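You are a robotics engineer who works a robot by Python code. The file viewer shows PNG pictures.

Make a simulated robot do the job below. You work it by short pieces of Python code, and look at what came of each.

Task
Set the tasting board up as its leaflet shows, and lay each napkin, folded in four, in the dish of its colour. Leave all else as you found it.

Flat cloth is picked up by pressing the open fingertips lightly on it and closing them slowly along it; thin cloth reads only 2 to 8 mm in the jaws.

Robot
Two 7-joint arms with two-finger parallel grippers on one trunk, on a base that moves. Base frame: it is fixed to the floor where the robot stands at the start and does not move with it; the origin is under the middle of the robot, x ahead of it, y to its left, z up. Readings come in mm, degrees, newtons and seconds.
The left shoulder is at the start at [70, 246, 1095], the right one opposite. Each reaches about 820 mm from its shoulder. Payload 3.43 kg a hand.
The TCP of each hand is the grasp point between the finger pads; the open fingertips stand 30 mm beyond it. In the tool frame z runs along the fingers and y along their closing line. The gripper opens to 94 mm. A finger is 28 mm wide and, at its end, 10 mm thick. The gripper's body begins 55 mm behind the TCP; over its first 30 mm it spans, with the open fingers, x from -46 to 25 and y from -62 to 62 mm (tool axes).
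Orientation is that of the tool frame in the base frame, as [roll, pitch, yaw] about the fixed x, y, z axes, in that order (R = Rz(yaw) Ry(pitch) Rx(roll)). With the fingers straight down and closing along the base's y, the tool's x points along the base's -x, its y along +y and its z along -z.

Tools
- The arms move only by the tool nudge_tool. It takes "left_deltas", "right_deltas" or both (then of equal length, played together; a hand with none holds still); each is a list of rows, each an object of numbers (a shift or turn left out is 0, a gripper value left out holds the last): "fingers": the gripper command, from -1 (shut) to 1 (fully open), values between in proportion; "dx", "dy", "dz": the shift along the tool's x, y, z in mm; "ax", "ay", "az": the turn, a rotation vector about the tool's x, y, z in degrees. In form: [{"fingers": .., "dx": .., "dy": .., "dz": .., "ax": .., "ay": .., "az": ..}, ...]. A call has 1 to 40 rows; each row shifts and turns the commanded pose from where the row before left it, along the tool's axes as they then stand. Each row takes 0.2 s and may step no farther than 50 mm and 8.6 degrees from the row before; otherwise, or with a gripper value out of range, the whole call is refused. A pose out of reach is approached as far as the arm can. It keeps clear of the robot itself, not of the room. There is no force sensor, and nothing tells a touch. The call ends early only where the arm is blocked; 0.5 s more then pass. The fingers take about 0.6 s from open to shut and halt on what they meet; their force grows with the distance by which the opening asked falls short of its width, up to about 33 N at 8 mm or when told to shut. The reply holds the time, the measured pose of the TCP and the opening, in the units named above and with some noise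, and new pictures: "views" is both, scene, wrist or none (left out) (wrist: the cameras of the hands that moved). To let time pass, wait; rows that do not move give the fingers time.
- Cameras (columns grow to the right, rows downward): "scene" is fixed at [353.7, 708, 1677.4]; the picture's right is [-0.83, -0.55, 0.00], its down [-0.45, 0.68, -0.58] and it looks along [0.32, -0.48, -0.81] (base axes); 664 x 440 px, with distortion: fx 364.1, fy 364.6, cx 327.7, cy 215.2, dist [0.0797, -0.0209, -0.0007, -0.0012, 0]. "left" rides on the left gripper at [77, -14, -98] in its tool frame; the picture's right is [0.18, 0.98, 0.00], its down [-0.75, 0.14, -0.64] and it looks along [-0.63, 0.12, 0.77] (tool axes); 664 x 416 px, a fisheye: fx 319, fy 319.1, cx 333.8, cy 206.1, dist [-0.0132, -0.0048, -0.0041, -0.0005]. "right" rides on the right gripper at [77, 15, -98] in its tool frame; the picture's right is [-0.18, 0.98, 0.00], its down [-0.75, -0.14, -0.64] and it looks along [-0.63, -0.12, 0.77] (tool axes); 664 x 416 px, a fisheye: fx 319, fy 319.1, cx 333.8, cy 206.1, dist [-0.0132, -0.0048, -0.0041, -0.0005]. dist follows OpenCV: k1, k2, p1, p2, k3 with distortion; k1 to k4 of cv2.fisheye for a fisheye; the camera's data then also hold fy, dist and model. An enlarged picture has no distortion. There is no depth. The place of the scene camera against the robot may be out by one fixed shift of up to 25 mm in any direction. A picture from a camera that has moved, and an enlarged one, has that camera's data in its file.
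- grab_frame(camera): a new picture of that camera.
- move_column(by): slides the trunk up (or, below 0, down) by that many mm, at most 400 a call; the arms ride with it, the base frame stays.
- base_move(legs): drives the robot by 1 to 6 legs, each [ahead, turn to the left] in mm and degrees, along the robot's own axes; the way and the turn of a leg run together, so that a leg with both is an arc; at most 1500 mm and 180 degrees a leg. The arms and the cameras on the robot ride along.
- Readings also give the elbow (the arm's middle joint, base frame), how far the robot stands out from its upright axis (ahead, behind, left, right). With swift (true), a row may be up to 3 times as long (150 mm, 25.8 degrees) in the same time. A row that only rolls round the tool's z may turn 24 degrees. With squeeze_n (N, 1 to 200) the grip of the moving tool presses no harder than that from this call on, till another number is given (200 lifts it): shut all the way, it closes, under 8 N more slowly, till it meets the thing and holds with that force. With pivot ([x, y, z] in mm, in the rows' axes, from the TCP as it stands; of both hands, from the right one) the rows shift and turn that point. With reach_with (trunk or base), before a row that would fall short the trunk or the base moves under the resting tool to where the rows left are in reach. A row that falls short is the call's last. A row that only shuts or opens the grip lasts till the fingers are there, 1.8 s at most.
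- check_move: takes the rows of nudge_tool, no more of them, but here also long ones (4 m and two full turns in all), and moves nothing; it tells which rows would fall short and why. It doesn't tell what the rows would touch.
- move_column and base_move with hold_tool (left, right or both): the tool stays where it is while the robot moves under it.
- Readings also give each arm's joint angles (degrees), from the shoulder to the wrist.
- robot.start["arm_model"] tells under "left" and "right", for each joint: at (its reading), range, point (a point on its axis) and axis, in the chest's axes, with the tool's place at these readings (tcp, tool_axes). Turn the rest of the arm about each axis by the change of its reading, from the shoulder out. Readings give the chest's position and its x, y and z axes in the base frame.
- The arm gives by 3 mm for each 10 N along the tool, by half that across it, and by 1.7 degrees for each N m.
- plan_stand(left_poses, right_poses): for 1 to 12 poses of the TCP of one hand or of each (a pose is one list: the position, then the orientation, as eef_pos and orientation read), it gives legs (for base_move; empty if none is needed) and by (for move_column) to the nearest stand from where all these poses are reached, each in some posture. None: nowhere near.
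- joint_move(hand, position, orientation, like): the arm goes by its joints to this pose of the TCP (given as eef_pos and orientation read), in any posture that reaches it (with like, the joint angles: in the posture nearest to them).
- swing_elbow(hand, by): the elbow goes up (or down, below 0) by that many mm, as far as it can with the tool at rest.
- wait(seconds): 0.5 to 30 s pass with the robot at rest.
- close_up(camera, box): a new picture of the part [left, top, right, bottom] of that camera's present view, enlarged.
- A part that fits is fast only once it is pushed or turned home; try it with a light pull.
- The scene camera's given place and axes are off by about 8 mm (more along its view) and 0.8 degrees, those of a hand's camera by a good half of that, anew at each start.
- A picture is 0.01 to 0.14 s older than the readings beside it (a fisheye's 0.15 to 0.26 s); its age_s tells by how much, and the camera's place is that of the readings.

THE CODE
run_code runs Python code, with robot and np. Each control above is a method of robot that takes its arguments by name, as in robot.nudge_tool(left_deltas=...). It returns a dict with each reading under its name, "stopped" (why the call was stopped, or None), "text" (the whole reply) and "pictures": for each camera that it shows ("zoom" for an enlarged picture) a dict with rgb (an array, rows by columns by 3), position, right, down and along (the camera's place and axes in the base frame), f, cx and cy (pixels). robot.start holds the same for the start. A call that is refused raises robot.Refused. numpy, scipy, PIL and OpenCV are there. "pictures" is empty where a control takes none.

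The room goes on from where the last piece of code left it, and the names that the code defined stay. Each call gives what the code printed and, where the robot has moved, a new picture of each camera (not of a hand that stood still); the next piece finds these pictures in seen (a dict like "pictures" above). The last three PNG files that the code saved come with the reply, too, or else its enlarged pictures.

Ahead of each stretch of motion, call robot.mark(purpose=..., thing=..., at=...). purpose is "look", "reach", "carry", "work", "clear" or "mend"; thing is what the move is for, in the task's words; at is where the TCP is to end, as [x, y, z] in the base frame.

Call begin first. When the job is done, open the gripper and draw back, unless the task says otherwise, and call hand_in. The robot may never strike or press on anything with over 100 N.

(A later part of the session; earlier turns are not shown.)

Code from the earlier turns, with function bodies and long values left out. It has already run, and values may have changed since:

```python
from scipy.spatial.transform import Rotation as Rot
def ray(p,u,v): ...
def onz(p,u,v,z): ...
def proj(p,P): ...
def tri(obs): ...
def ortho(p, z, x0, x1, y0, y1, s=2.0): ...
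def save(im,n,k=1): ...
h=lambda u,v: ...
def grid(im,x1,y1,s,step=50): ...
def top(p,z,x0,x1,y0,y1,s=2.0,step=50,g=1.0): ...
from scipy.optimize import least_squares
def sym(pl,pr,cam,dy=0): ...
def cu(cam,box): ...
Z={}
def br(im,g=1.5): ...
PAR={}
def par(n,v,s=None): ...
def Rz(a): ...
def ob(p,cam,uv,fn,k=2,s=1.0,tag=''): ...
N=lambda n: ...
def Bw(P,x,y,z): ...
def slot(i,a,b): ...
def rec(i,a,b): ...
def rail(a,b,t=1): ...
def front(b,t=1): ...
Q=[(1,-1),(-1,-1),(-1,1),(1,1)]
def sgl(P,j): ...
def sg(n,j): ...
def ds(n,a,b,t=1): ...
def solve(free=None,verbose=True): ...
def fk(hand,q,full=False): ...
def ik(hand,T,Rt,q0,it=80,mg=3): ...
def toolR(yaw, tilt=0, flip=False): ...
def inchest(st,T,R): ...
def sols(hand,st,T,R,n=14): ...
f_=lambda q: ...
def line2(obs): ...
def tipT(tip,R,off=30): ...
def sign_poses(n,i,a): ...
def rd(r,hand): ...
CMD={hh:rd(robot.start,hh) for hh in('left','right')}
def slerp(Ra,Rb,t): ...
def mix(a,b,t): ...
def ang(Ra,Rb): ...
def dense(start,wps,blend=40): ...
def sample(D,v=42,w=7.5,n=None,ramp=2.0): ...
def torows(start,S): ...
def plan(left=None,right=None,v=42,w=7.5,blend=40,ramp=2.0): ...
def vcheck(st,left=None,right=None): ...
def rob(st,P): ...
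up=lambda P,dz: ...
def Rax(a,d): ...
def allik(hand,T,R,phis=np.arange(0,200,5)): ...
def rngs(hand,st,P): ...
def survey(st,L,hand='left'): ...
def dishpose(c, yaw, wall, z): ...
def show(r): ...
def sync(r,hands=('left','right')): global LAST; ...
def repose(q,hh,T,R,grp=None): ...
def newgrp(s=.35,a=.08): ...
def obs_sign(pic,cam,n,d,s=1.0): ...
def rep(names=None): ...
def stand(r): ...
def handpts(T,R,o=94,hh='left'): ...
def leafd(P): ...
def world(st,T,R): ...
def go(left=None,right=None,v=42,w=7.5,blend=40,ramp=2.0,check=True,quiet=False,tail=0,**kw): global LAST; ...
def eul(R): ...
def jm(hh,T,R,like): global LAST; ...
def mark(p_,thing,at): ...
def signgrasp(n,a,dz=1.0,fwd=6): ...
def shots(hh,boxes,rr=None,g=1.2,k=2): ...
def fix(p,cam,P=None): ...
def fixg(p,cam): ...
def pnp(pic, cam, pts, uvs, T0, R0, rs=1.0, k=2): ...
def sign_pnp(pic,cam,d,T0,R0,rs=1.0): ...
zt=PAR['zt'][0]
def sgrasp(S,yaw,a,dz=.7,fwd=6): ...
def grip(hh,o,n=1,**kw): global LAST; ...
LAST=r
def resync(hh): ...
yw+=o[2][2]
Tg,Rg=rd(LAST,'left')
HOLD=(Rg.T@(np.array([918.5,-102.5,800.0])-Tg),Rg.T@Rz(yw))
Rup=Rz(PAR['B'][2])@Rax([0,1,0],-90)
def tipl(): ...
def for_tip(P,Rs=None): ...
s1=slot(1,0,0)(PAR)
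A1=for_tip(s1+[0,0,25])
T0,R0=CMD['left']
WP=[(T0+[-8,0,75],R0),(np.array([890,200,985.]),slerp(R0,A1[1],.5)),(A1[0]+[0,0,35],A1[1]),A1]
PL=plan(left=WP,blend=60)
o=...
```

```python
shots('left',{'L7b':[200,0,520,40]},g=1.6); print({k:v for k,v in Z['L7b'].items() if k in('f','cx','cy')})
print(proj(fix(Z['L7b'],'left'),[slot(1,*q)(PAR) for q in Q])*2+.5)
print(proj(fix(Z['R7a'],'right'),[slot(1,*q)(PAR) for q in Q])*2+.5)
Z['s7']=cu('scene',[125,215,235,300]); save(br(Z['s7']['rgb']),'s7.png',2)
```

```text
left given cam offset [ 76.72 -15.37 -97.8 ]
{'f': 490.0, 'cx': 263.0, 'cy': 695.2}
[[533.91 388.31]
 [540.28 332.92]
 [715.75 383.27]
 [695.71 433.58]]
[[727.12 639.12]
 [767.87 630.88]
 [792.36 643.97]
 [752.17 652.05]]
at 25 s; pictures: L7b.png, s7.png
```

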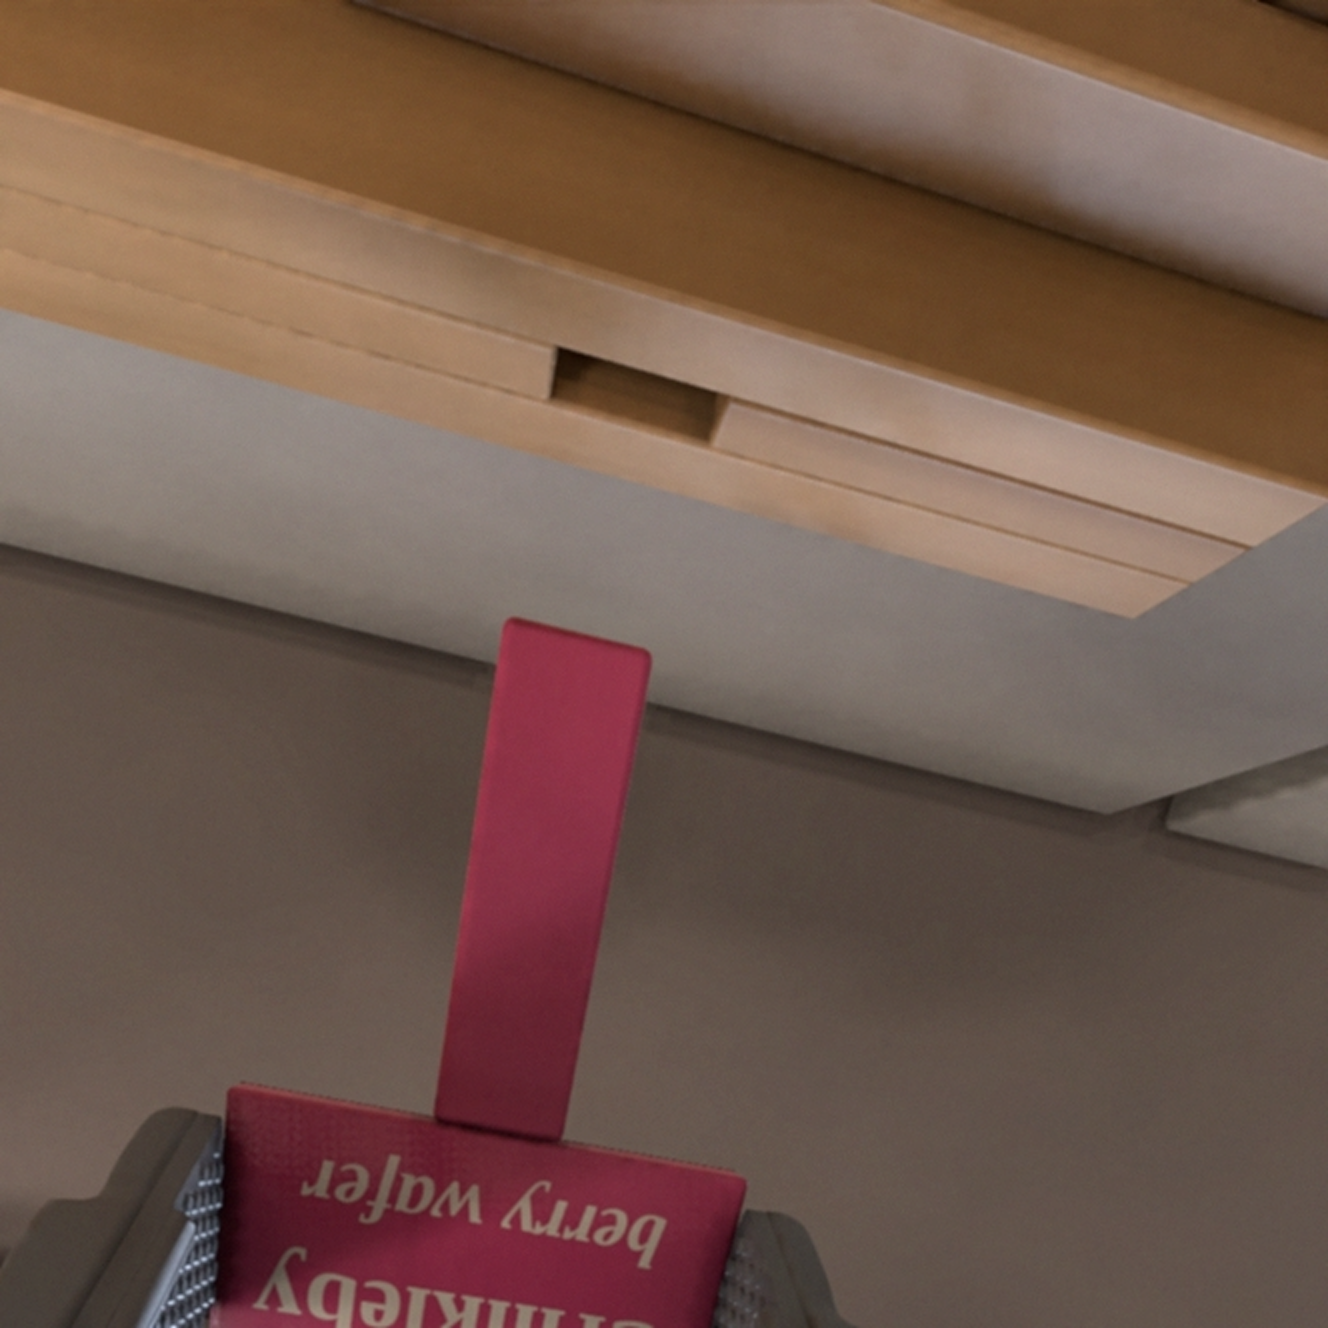

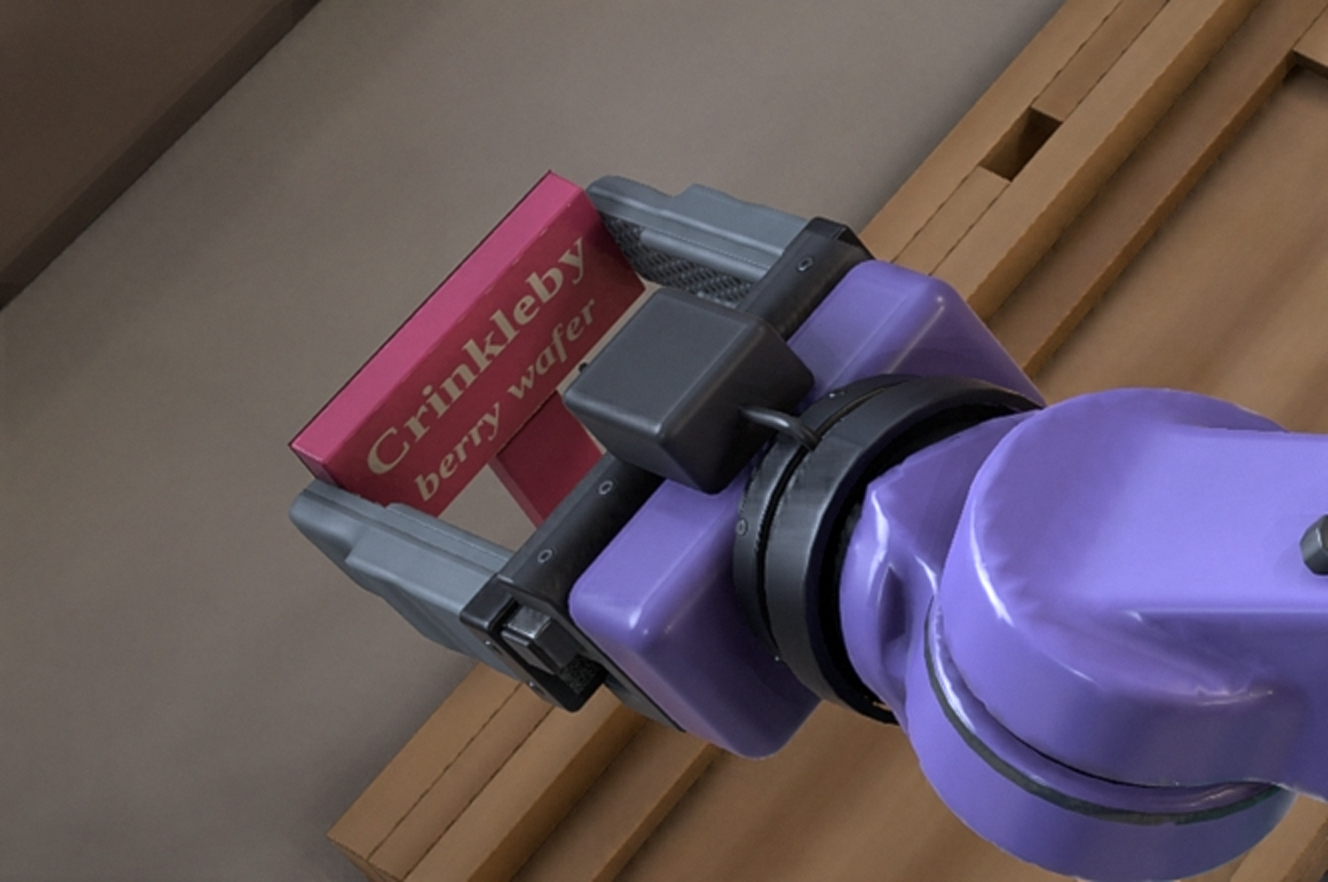

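```python
def relfit(views,T0,R0,rprior=.7,verbose=True):
    # views: (pics+cam, [(pic, world point, uv)], [(pic, part point, uv)]); returns the part's pose in the board's world
    n=len(views)
    def res(x):
        Rs=Rot.from_rotvec(np.radians(x[3:6])).as_matrix()@R0; r=list(x[3:6]/rprior)
        for i,(cam,wo,po) in enumerate(views):
            g=x[6+6*i:12+6*i]; Rg=Rot.from_rotvec(np.radians(g[3:])).as_matrix(); r+=list(g/np.array([.3]*3+[.03]*3 if cam=='scene' else [2]*3+[.4]*3)); C={}
            for pic,P,uv,part in [(*o,0) for o in wo]+[(*o,1) for o in po]:
                if id(pic) not in C:
                    q=fix(pic,cam); q['position']=q['position']+g[:3]
                    for k in('right','down','along'): q[k]=Rg@q[k]
                    C[id(pic)]=q
                r+=list(proj(C[id(pic)],x[:3]+Rs@P if part else P)[0]-(np.array(uv)-.5)/2)
        return np.array(r)
    s=least_squares(res,np.r_[T0,np.zeros(3+6*n)],loss='soft_l1',f_scale=1.5)
    if verbose: print('rms',np.sqrt(np.mean(s.fun**2)),'max',abs(s.fun).max(),'turn',s.x[3:6],'cams',s.x[6:].reshape(n,6))
    return s.x[:3],Rot.from_rotvec(np.radians(s.x[3:6])).as_matrix()@R0
def so(pic,d): return [(pic,sgl(PAR,j),uv) for j,uv in d.items()]
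def slo(pic,i,cs): return [(pic,slot(i,*q)(PAR),uv) for q,uv in zip(Q,cs) if uv]
def signnow():
    T,R=rd(LAST,'left'); return T+R@HOLD[0],R@HOLD[1]
def tiprel(Ts,Rs,i):
    Rb=Rz(PAR['B'][2]); d=Rb.T@(Ts+Rs@tipl()-slot(i,0,0)(PAR)); a=np.degrees(Rot.from_matrix(Rb.T@Rs@Rup.T@Rb).as_rotvec()); print('tip-slot (ahead,left,up)',d,'lean',a); return d,a
a,b,c7,s7=Z['L7a'],Z['L7b'],Z['R7a'],Z['s7']
V=[('left',slo(b,1,[(549,399),(556,346),(730,396),(710,445)])+[(b,rail(1,1)(PAR),(1135,618))],so(b,{5:(507,615),6:(655,650),2:(227,1087),3:(747,1178)})+so(a,{0:(934,1225),1:(284,1129),2:(309,752),3:(1020,877),5:(687,106),6:(893,155)})),
 ('right',slo(c7,1,[(736,646),(770,638),(795,649),(757,657)])+slo(c7,0,[(536,543),(574,533),(602,546),(560,557)])+slo(c7,-1,[(275,408),(320,395),(360,416),(310,428)])+[(c7,rail(1,1)(PAR),(791,708)),(c7,rail(-1,1)(PAR),(923,680)),(c7,rail(1,-1)(PAR),(54,344)),(c7,rail(-1,-1)(PAR),(240,298))],so(c7,{8:(756,747),5:(792,739),6:(814,751),11:(782,1169),0:(906,1177),9:(757,990)})),
 ('scene',slo(s7,0,[(1030,107),(1063,124),(1012,181),(978,165)])+[(s7,rail(1,1)(PAR),(328,834))],so(s7,{1:(584,191),10:(290,444),11:(549,171)}))]
print('by readings:'); tiprel(*signnow(),1)
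print('left only'); tiprel(*relfit(V[:1],*signnow()),1)
print('left+right'); tiprel(*relfit(V[:2],*signnow()),1)
print('all'); d,a_=tiprel(*relfit(V,*signnow()),1)
```

```text
by readings:
tip-slot (ahead,left,up) [-0.36 -0.21 27.3 ] lean [ 0.04 -0.   -0.02]
left only
rms 0.7605016824140929 max 2.118905819606539 turn [-0.36 -0.04 -0.09] cams [[-0.91 -2.26 -0.06 -0.06  0.03  0.05]]
tip-slot (ahead,left,up) [-1.31 -2.3  27.09] lean [-0.32 -0.01 -0.11]
left+right
rms 0.858121904057919 max 3.0198759455864774 turn [-0.42  0.19  0.09] cams [[-1.16 -2.18 -0.1  -0.08 -0.02  0.02]
 [ 0.07  0.01  0.39 -0.08  0.09 -0.06]]
tip-slot (ahead,left,up) [-1.83 -2.31 27.21] lean [-0.36  0.23  0.08]
all
rms 0.8559741926397924 max 3.097507844333336 turn [-0.19 -0.09 -0.  ] cams [[-1.44 -2.73 -0.38  0.11 -0.11  0.1 ]
 [-0.38 -0.07 -0.37 -0.07 -0.06 -0.05]
 [ 0.01  0.06  0.05  0.   -0.    0.  ]]
tip-slot (ahead,left,up) [-1.98 -2.45 27.23] lean [-0.15 -0.07 -0.02]
at 25 s; pictures: none, as the robot has not moved
```

```python
def rel(hh,d,frame=None):
    Rb=Rz(PAR['B'][2]) if frame is None else frame; return (CMD[hh][0]+Rb@np.array(d,float),CMD[hh][1])
r=go(left=[rel('left',[2.0,2.4,-23])],v=9,tail=2)
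shots('left',{'L8b':[290,0,420,30]},g=1.6); shots('right',{'R8a':[335,170,395,230]},g=1.6)
```

```text
7 rows
None t 26.0 base [390.7, -108.0, -20.0] chest [391.6, -107.6, 1200.0]
  left [882.5 551.5 925.8] [-179.4, 69.9, -173.9] open 78.9 err [-1.29 -1.18  0.3 ] [-0.01  0.1  -0.01] q [123. 144.  60.  83. -41. -31. -66.] elbow [ 441.  341. 1066.]
  right [ 737.7 -538.4 1059.6] [180.0, 39.9, -99.9] open 93.9 err [-2.3  1.6 -0.4] [-0.1   0.02  0.1 ] q [129.  70.  45.  98. -12. -88. -61.] elbow [ 385. -643. 1256.]
left given cam offset [  75.67  -14.15 -100.13]
right given cam offset [ 76.8   13.55 -98.1 ]
at 26 s; pictures: scene, left, L8b.png, R8a.png
```

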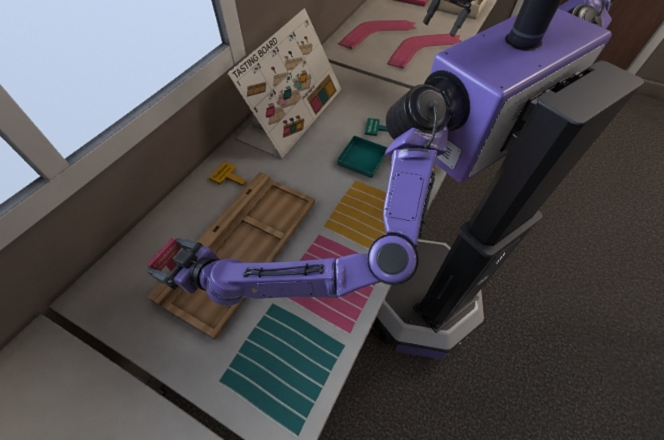

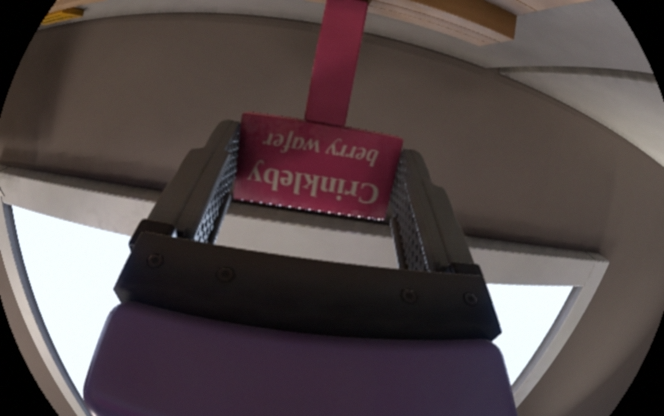

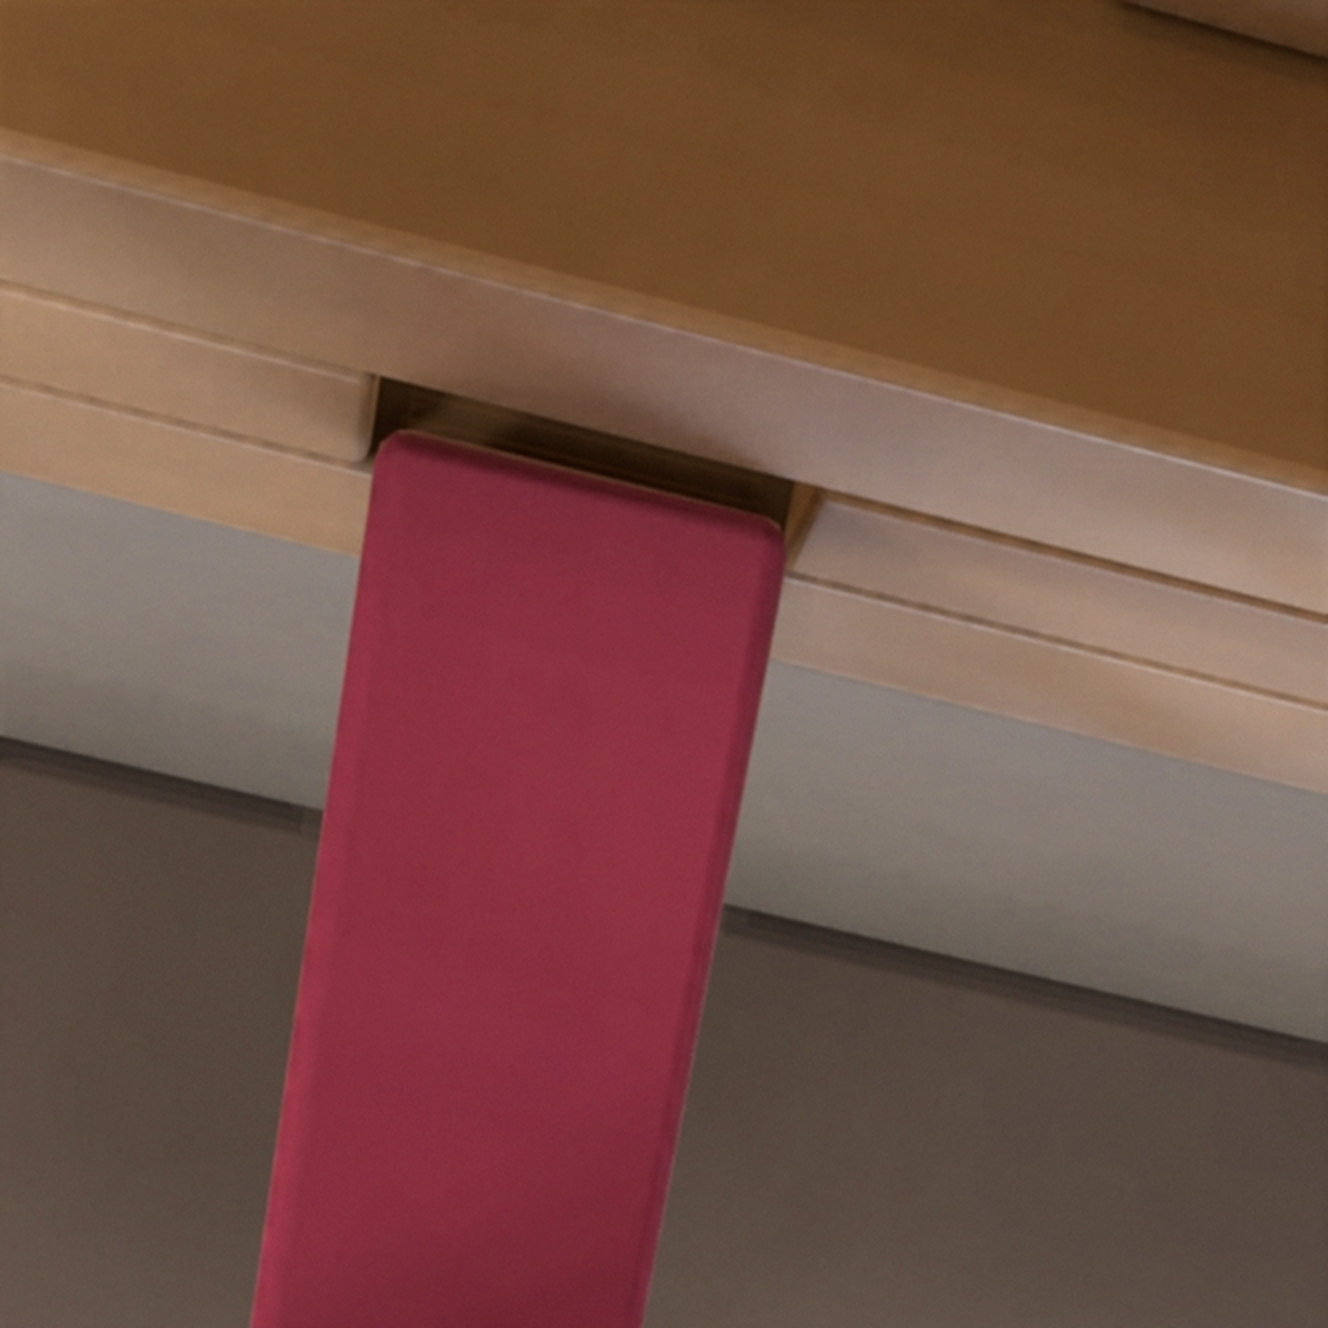

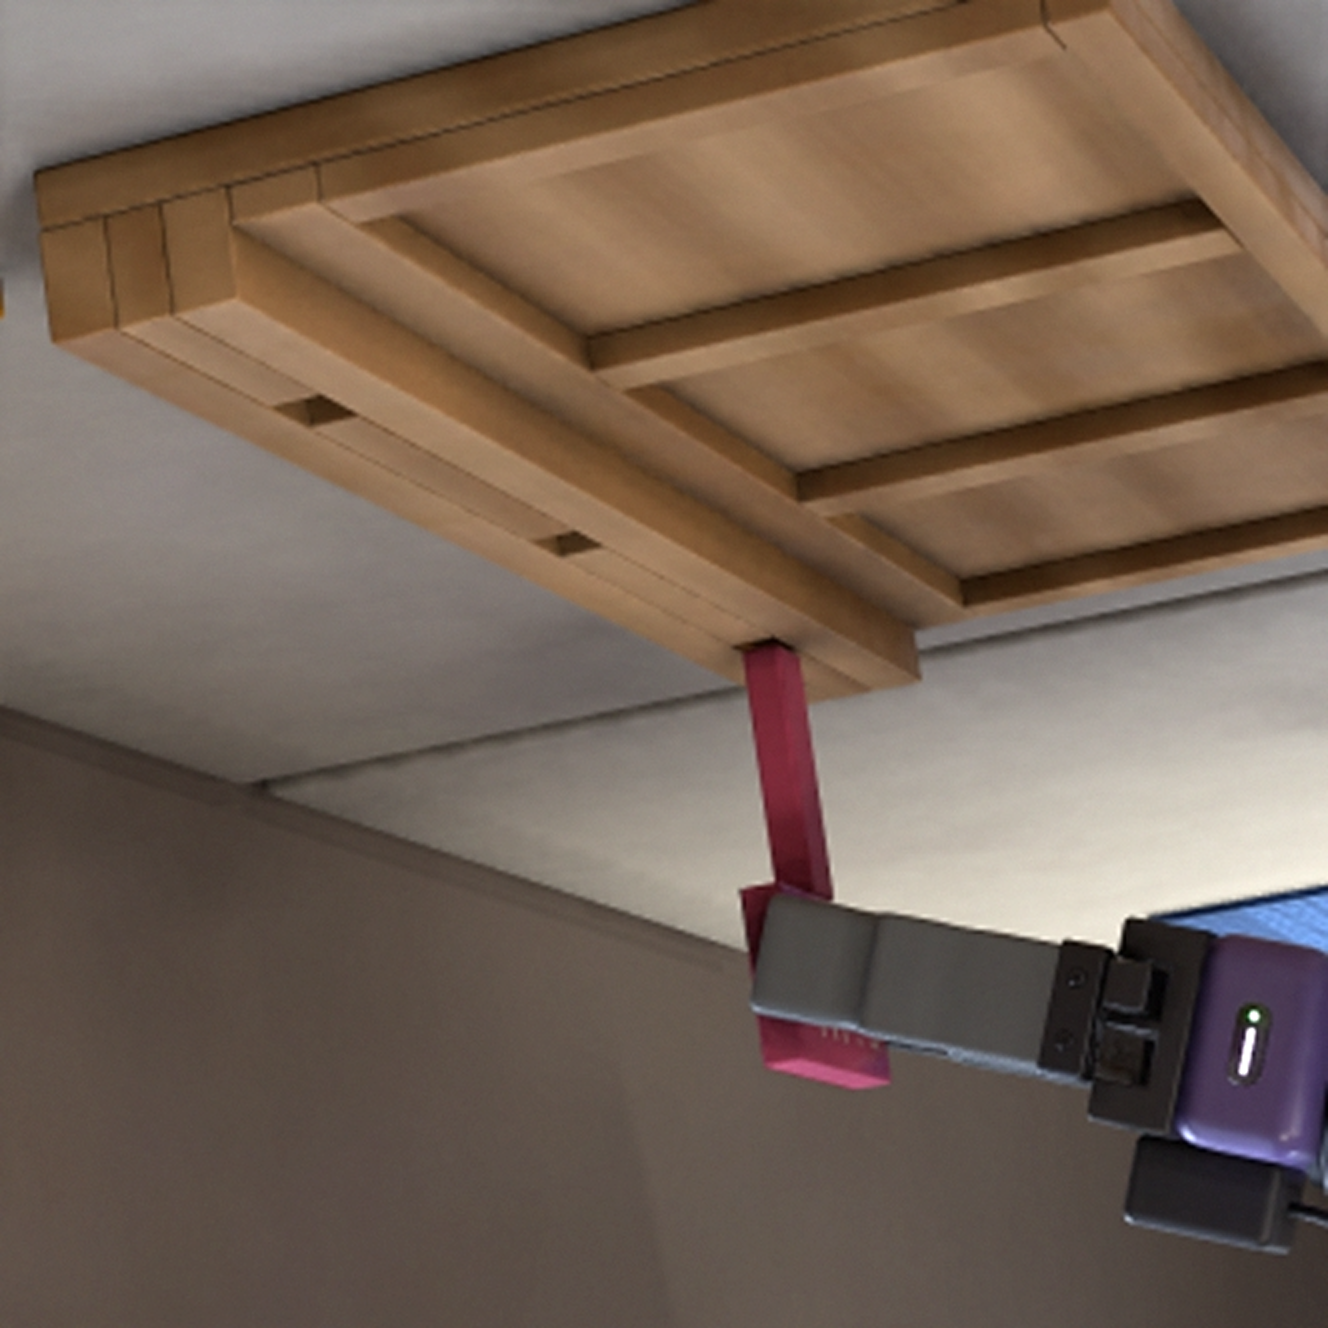

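```python
b,c7=Z['L8b'],Z['R8a']
V=[('left',slo(b,1,[(362,466),(376,376),(818,487),(787,574)]),so(b,{5:(386,424),6:(788,522)})),
 ('right',slo(c7,1,[(735,646),(769,638),None,None])+slo(c7,0,[(535,543),(573,533),(601,546),(559,557)])+slo(c7,-1,[(274,408),(319,395),(359,416),(309,428)])+[(c7,rail(-1,1)(PAR),(922,680)),(c7,rail(1,-1)(PAR),(53,344)),(c7,rail(-1,-1)(PAR),(239,298))],so(c7,{8:(741,650),5:(776,642),6:(798,654),11:(765,1070),0:(891,1081),9:(738,891)}))]
print('by readings:'); tiprel(*signnow(),1)
d,a_=tiprel(*relfit(V,*signnow()),1)
```

```text
by readings:
tip-slot (ahead,left,up) [0.45 1.35 2.25] lean [ 0.    0.1  -0.01]
rms 1.0468864409775616 max 3.0724340654857087 turn [-0.47  0.19  0.55] cams [[-0.78 -1.01  0.39 -0.21  0.38 -0.18]
 [ 0.56  1.03  0.09 -0.06  0.02  0.  ]]
tip-slot (ahead,left,up) [-1.34 -0.21  1.7 ] lean [-0.45  0.33  0.54]
at 26 s; pictures: none, as the robot has not moved
```

```python
mark('work','pink sign',rel('left',[1.3,0.2,-25])[0])
r=go(left=[rel('left',[1.4,0.2,0]),rel('left',[1.4,0.2,-9])],v=3,blend=.3,tail=1)
shots('left',{'L9b':[290,0,420,30]},g=1.6); shots('right',{'R9a':[335,170,395,230]},g=1.6)
```

```text
7 rows
None t 27.6 base [390.7, -108.0, -20.0] chest [390.1, -106.5, 1200.7]
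  left [885.4 552.7 917.7] [-179.1, 69.8, -173.6] open 78.9 err [ 0.24 -0.31  1.2 ] [-0.12  0.19  0.01] q [123. 142.  58.  81. -37. -30. -70.] elbow [ 444.  343. 1066.]
  right [ 737.3 -538.9 1059.4] [-180.0, 39.9, -99.9] open 93.9 err [-2.7  1.1 -0.6] [-0.1   0.02  0.1 ] q [128.  70.  45.  98. -12. -88. -61.] elbow [ 383. -644. 1259.]
left given cam offset [ 76.93 -14.49 -99.12]
right given cam offset [ 76.72  13.57 -98.04]
at 28 s; pictures: scene, left, L9b.png, R9a.png
```

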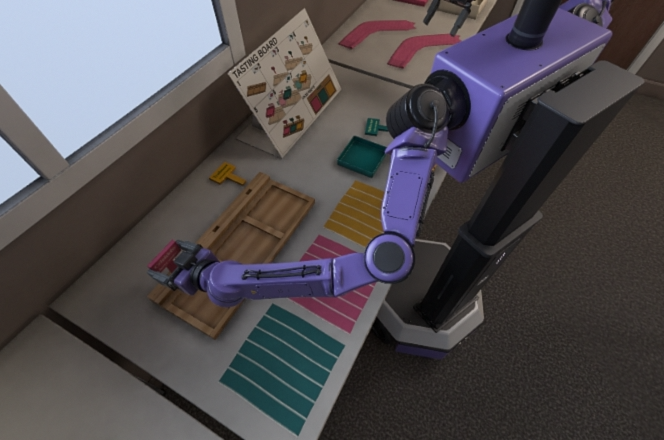

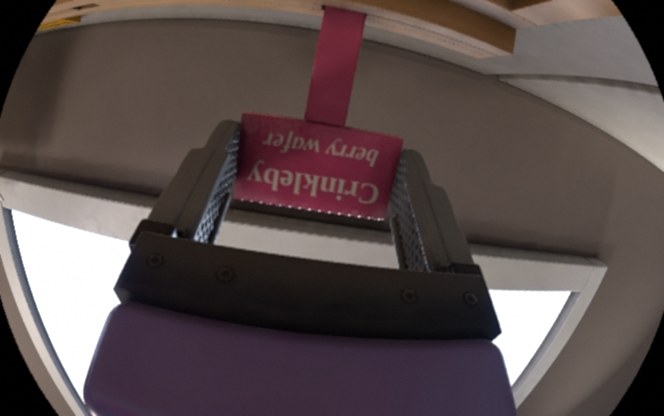

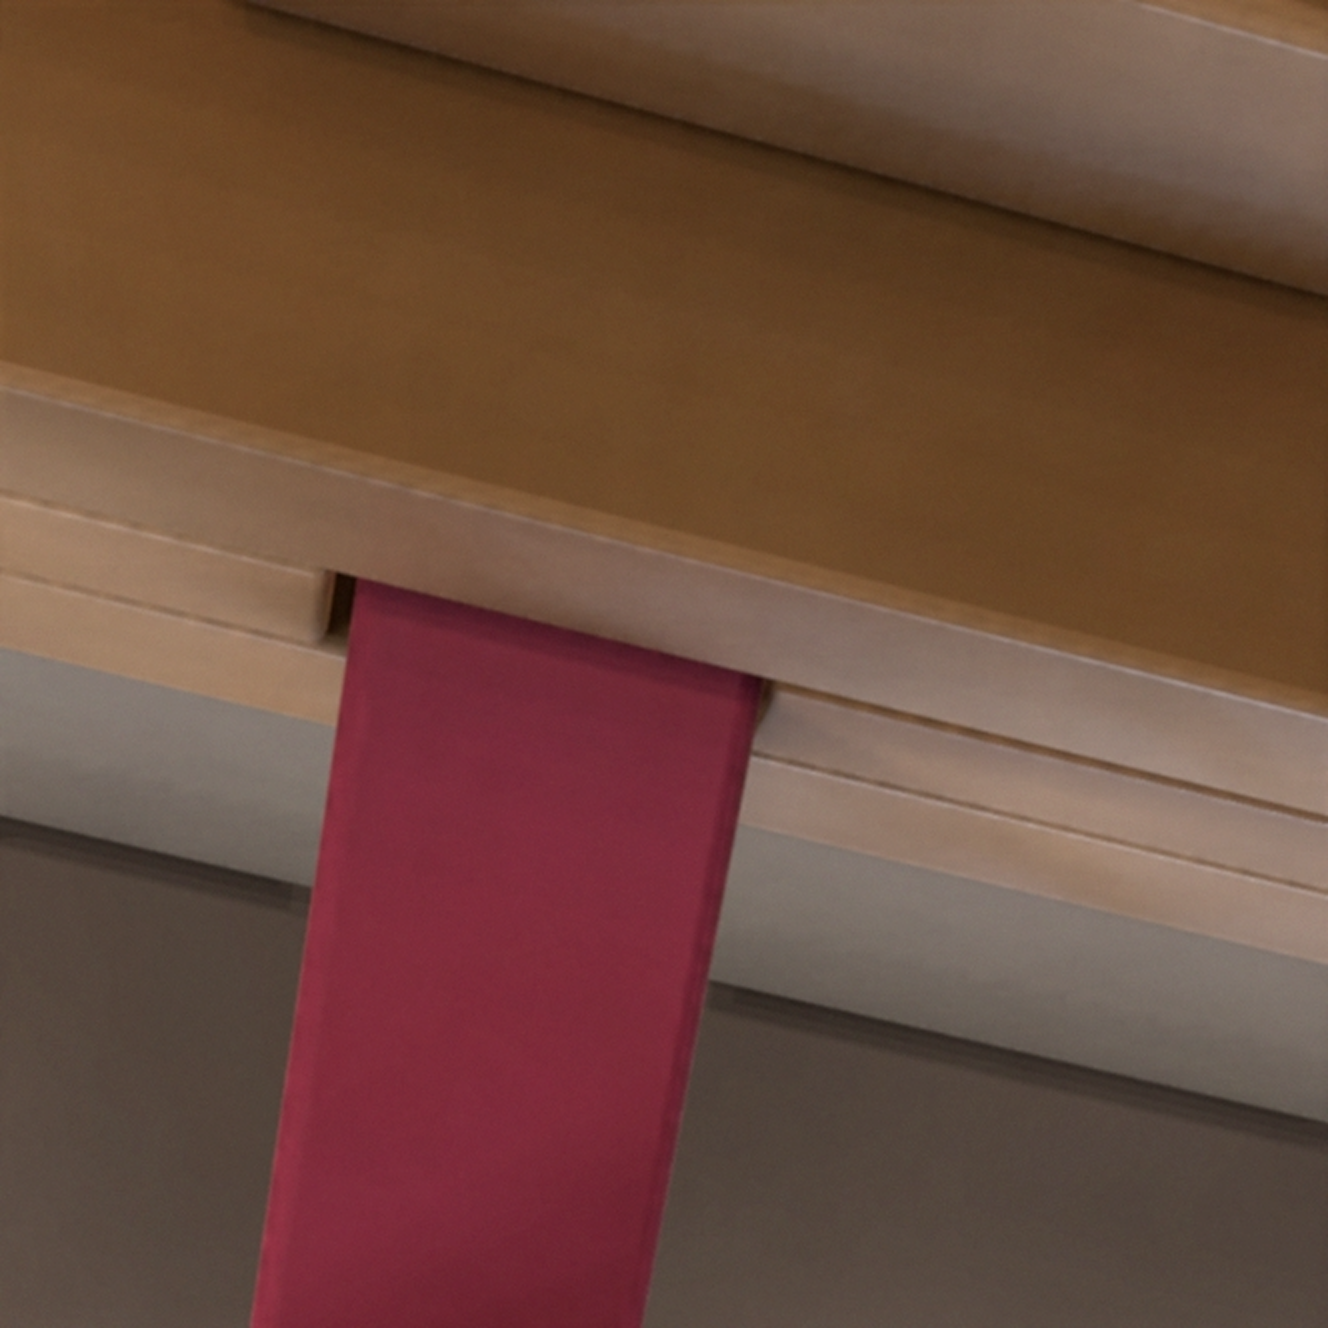

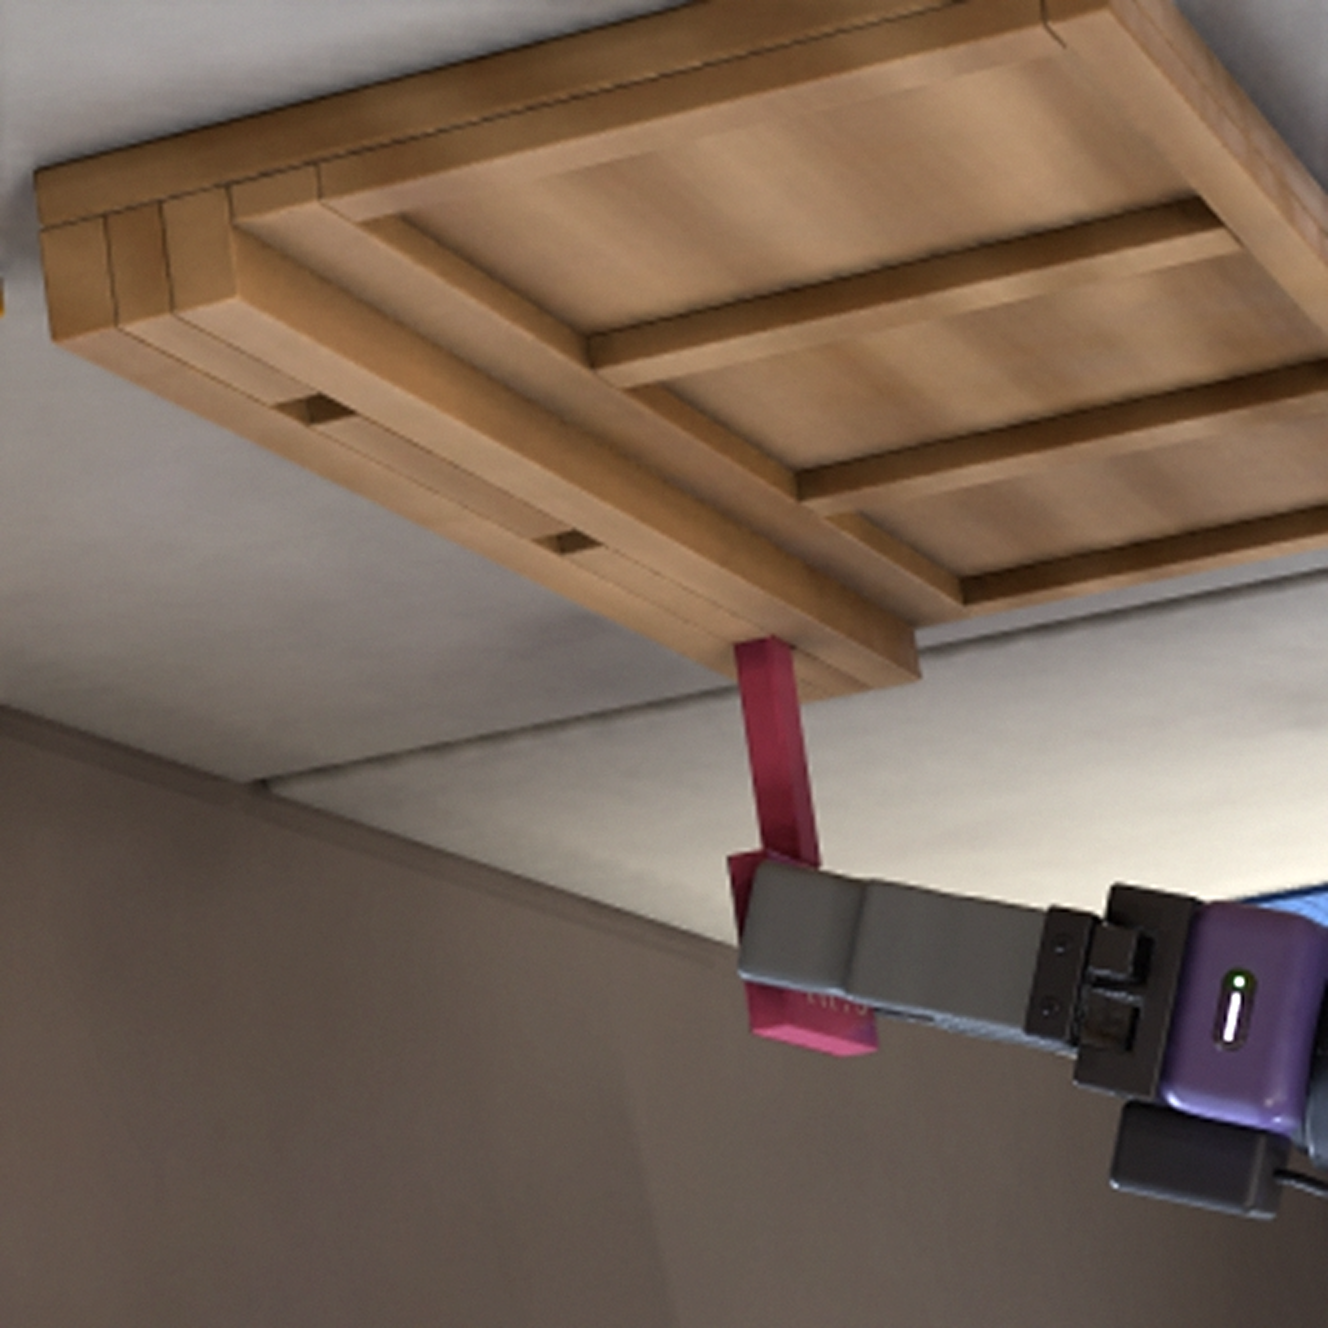

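```python
r=go(left=[rel('left',[0,-0.2,-19.5])],v=5,tail=2)
shots('left',{'L10':[200,0,450,230]},g=1.6); shots('right',{'R10':[335,170,395,230]},g=1.6); tiprel(*signnow(),1)
```

```text
8 rows
None t 29.2 base [390.7, -108.0, -20.0] chest [390.8, -107.5, 1200.5]
  left [883.3 551.1 904.3] [-179.7, 70.4, -174.1] open 78.9 err [-1.88 -1.71  7.3 ] [ 0.15 -0.39  0.07] q [126. 143.  56.  78. -33. -31. -75.] elbow [ 449.  340. 1062.]
  right [ 737.3 -539.7 1058.2] [-180.0, 39.9, -99.9] open 93.9 err [-2.7  0.3 -1.8] [-0.1   0.02  0.1 ] q [128.  70.  45.  98. -12. -88. -61.] elbow [ 383. -644. 1259.]
left given cam offset [ 78.51 -13.41 -97.61]
right given cam offset [ 76.51  14.07 -97.48]
tip-slot (ahead,left,up) [  1.99   1.09 -19.  ] lean [ 0.11 -0.4   0.07]
at 29 s; pictures: scene, left, L10.png, R10.png
```

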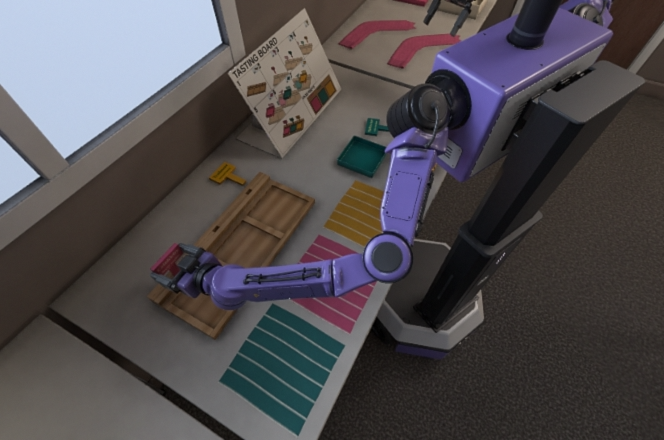

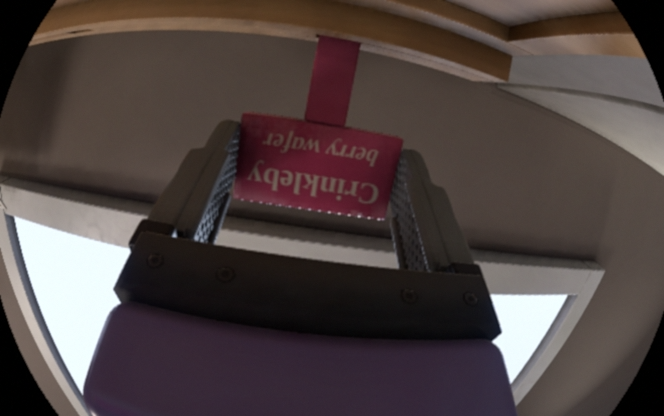

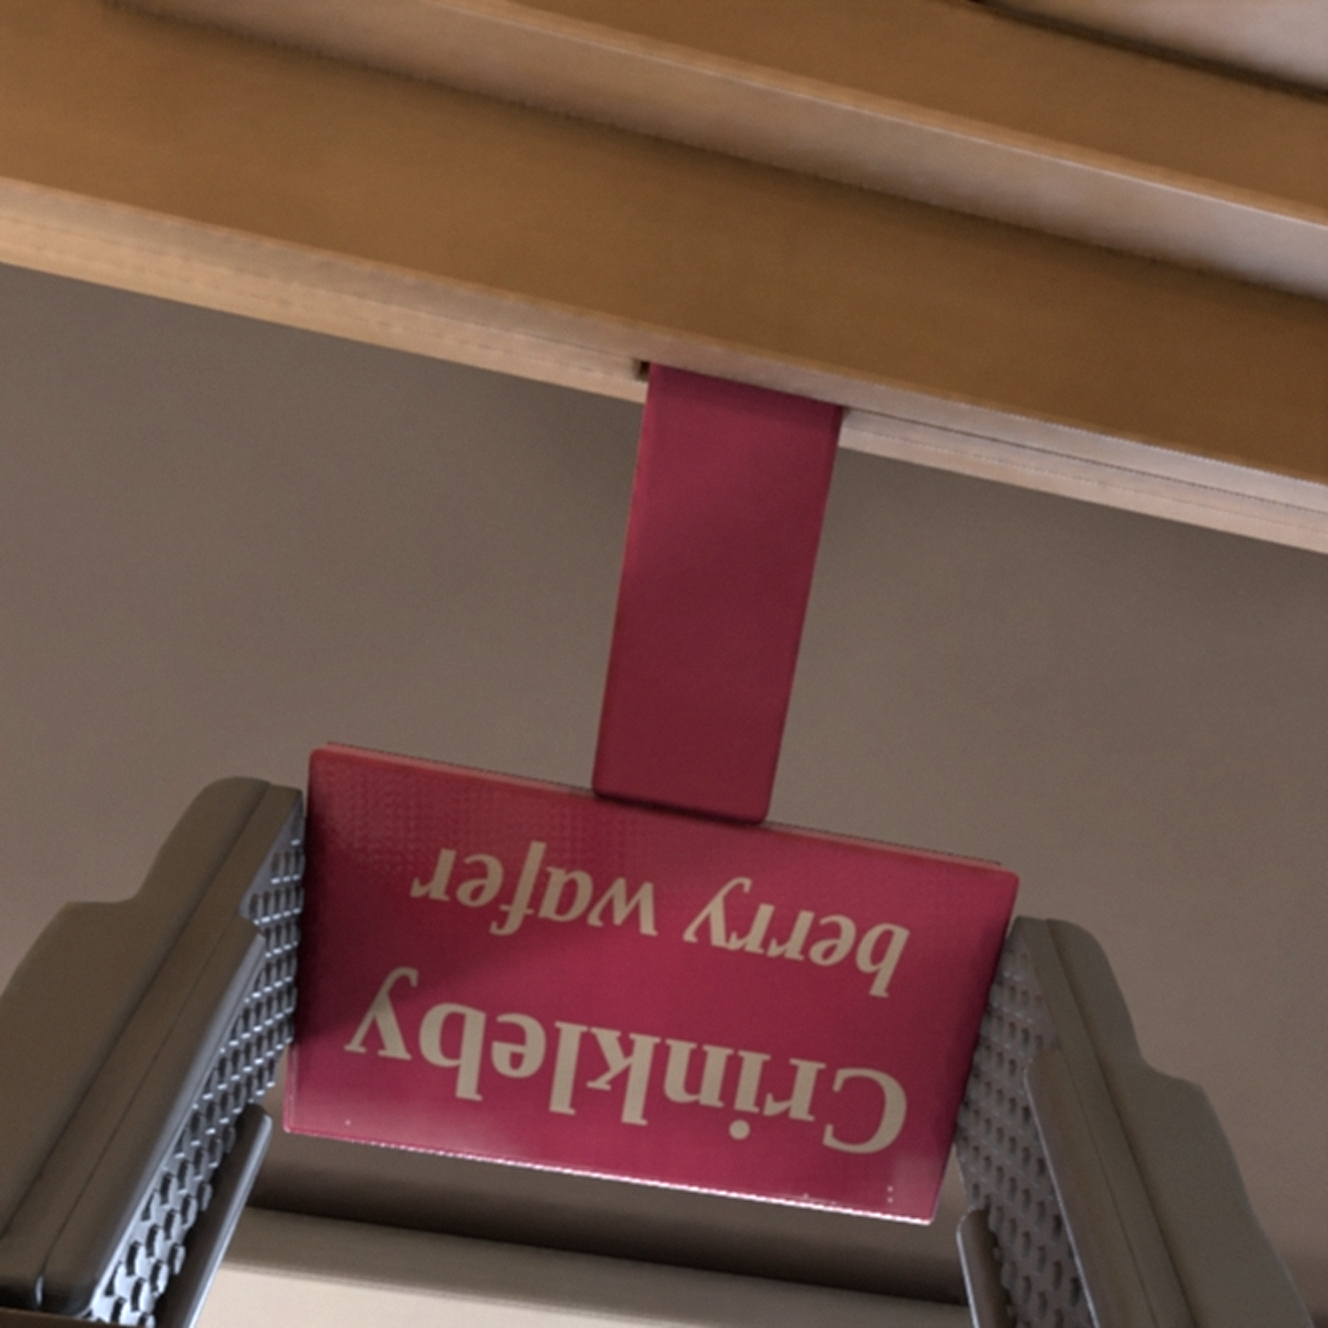

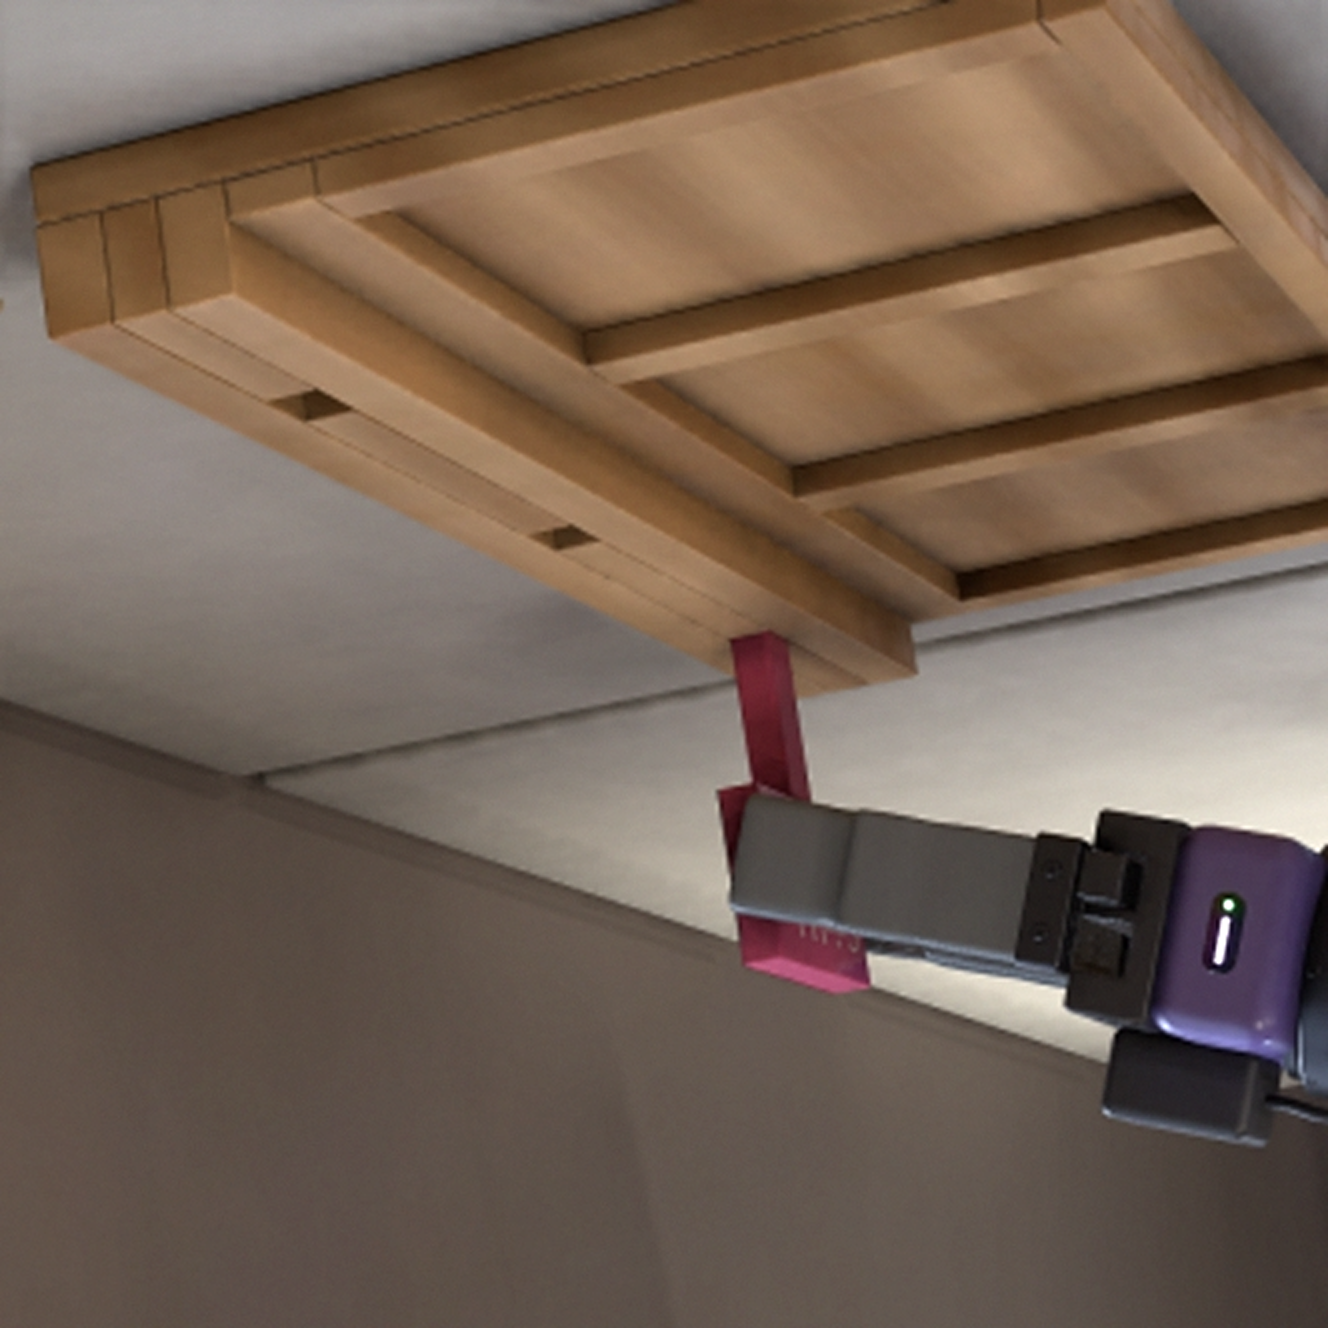

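```python
b,c7=Z['L10'],Z['R10']
def rboard(c7,du,dv,slots=(0,-1)):
    base={0:[(536,543),(574,533),(602,546),(560,557)],-1:[(275,408),(320,395),(360,416),(310,428)]}; o=[]
    for i in slots: o+=slo(c7,i,[(u+du,v+dv) for u,v in base[i]])
    return o+[(c7,fn(PAR),(u+du,v+dv)) for fn,(u,v) in [(rail(-1,1),(923,680)),(rail(1,-1),(54,344)),(rail(-1,-1),(240,298))]]
V=[('left',slo(b,1,[None,(637,359),(851,407),None]),so(b,{0:(934,1225),1:(284,1129),2:(309,752),3:(1020,877)})),
 ('right',rboard(c7,-5,-6),so(c7,{11:(744,963),0:(869,987),9:(717,790)}))]
d,a_=tiprel(*relfit(V,*signnow()),1)
q=fix(Z['R7a'],'right'); 
for z in (8,9,10,11,12): print(z,proj(q,Bw(PAR,PAR['bd'][8],-PAR['bd'][7],z))*2+.5-proj(q,Bw(PAR,PAR['bd'][8],-PAR['bd'][7],PAR['bd'][3]))*2+[54,344])
```

```text
rms 0.7731910646435802 max 3.0948374938094503 turn [-0.24 -0.2   0.19] cams [[-1.36 -0.59 -2.04  0.16  0.2  -0.11]
 [ 0.03  0.83  1.6   0.02 -0.05  0.02]]
tip-slot (ahead,left,up) [  1.2    0.25 -21.47] lean [-0.14 -0.58  0.27]
8 [[ 39.23 214.51]]
9 [[ 39.84 219.7 ]]
10 [[ 40.45 224.88]]
11 [[ 41.06 230.08]]
12 [[ 41.67 235.27]]
at 29 s; pictures: none, as the robot has not moved
```

```python
r=go(left=[rel('left',[-0.8,0,9.5])],v=5,tail=2)
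shots('left',{'L11':[200,0,450,230]},g=1.6); shots('right',{'R11':[335,170,395,230]},g=1.6); tiprel(*signnow(),1)
```

```text
6 rows
None t 30.5 base [390.7, -108.0, -20.0] chest [390.8, -106.5, 1200.5]
  left [883.5 553.  907.3] [-178.5, 69.8, -173.1] open 78.9 err [-0.89  0.27  0.8 ] [-0.32  0.16 -0.05] q [124. 142.  57.  80. -33. -30. -74.] elbow [ 451.  342. 1069.]
  right [ 739.2 -539.1 1059.4] [-180.0, 39.8, -99.9] open 93.9 err [-0.8  0.9 -0.6] [-0.2   0.03  0.1 ] q [128.  70.  45.  98. -12. -88. -61.] elbow [ 383. -644. 1259.]
left given cam offset [  76.27  -14.42 -100.09]
right given cam offset [ 77.41  15.42 -97.95]
tip-slot (ahead,left,up) [  1.43   2.24 -16.29] lean [-0.31  0.19 -0.05]
at 31 s; pictures: scene, left, L11.png, R11.png
```

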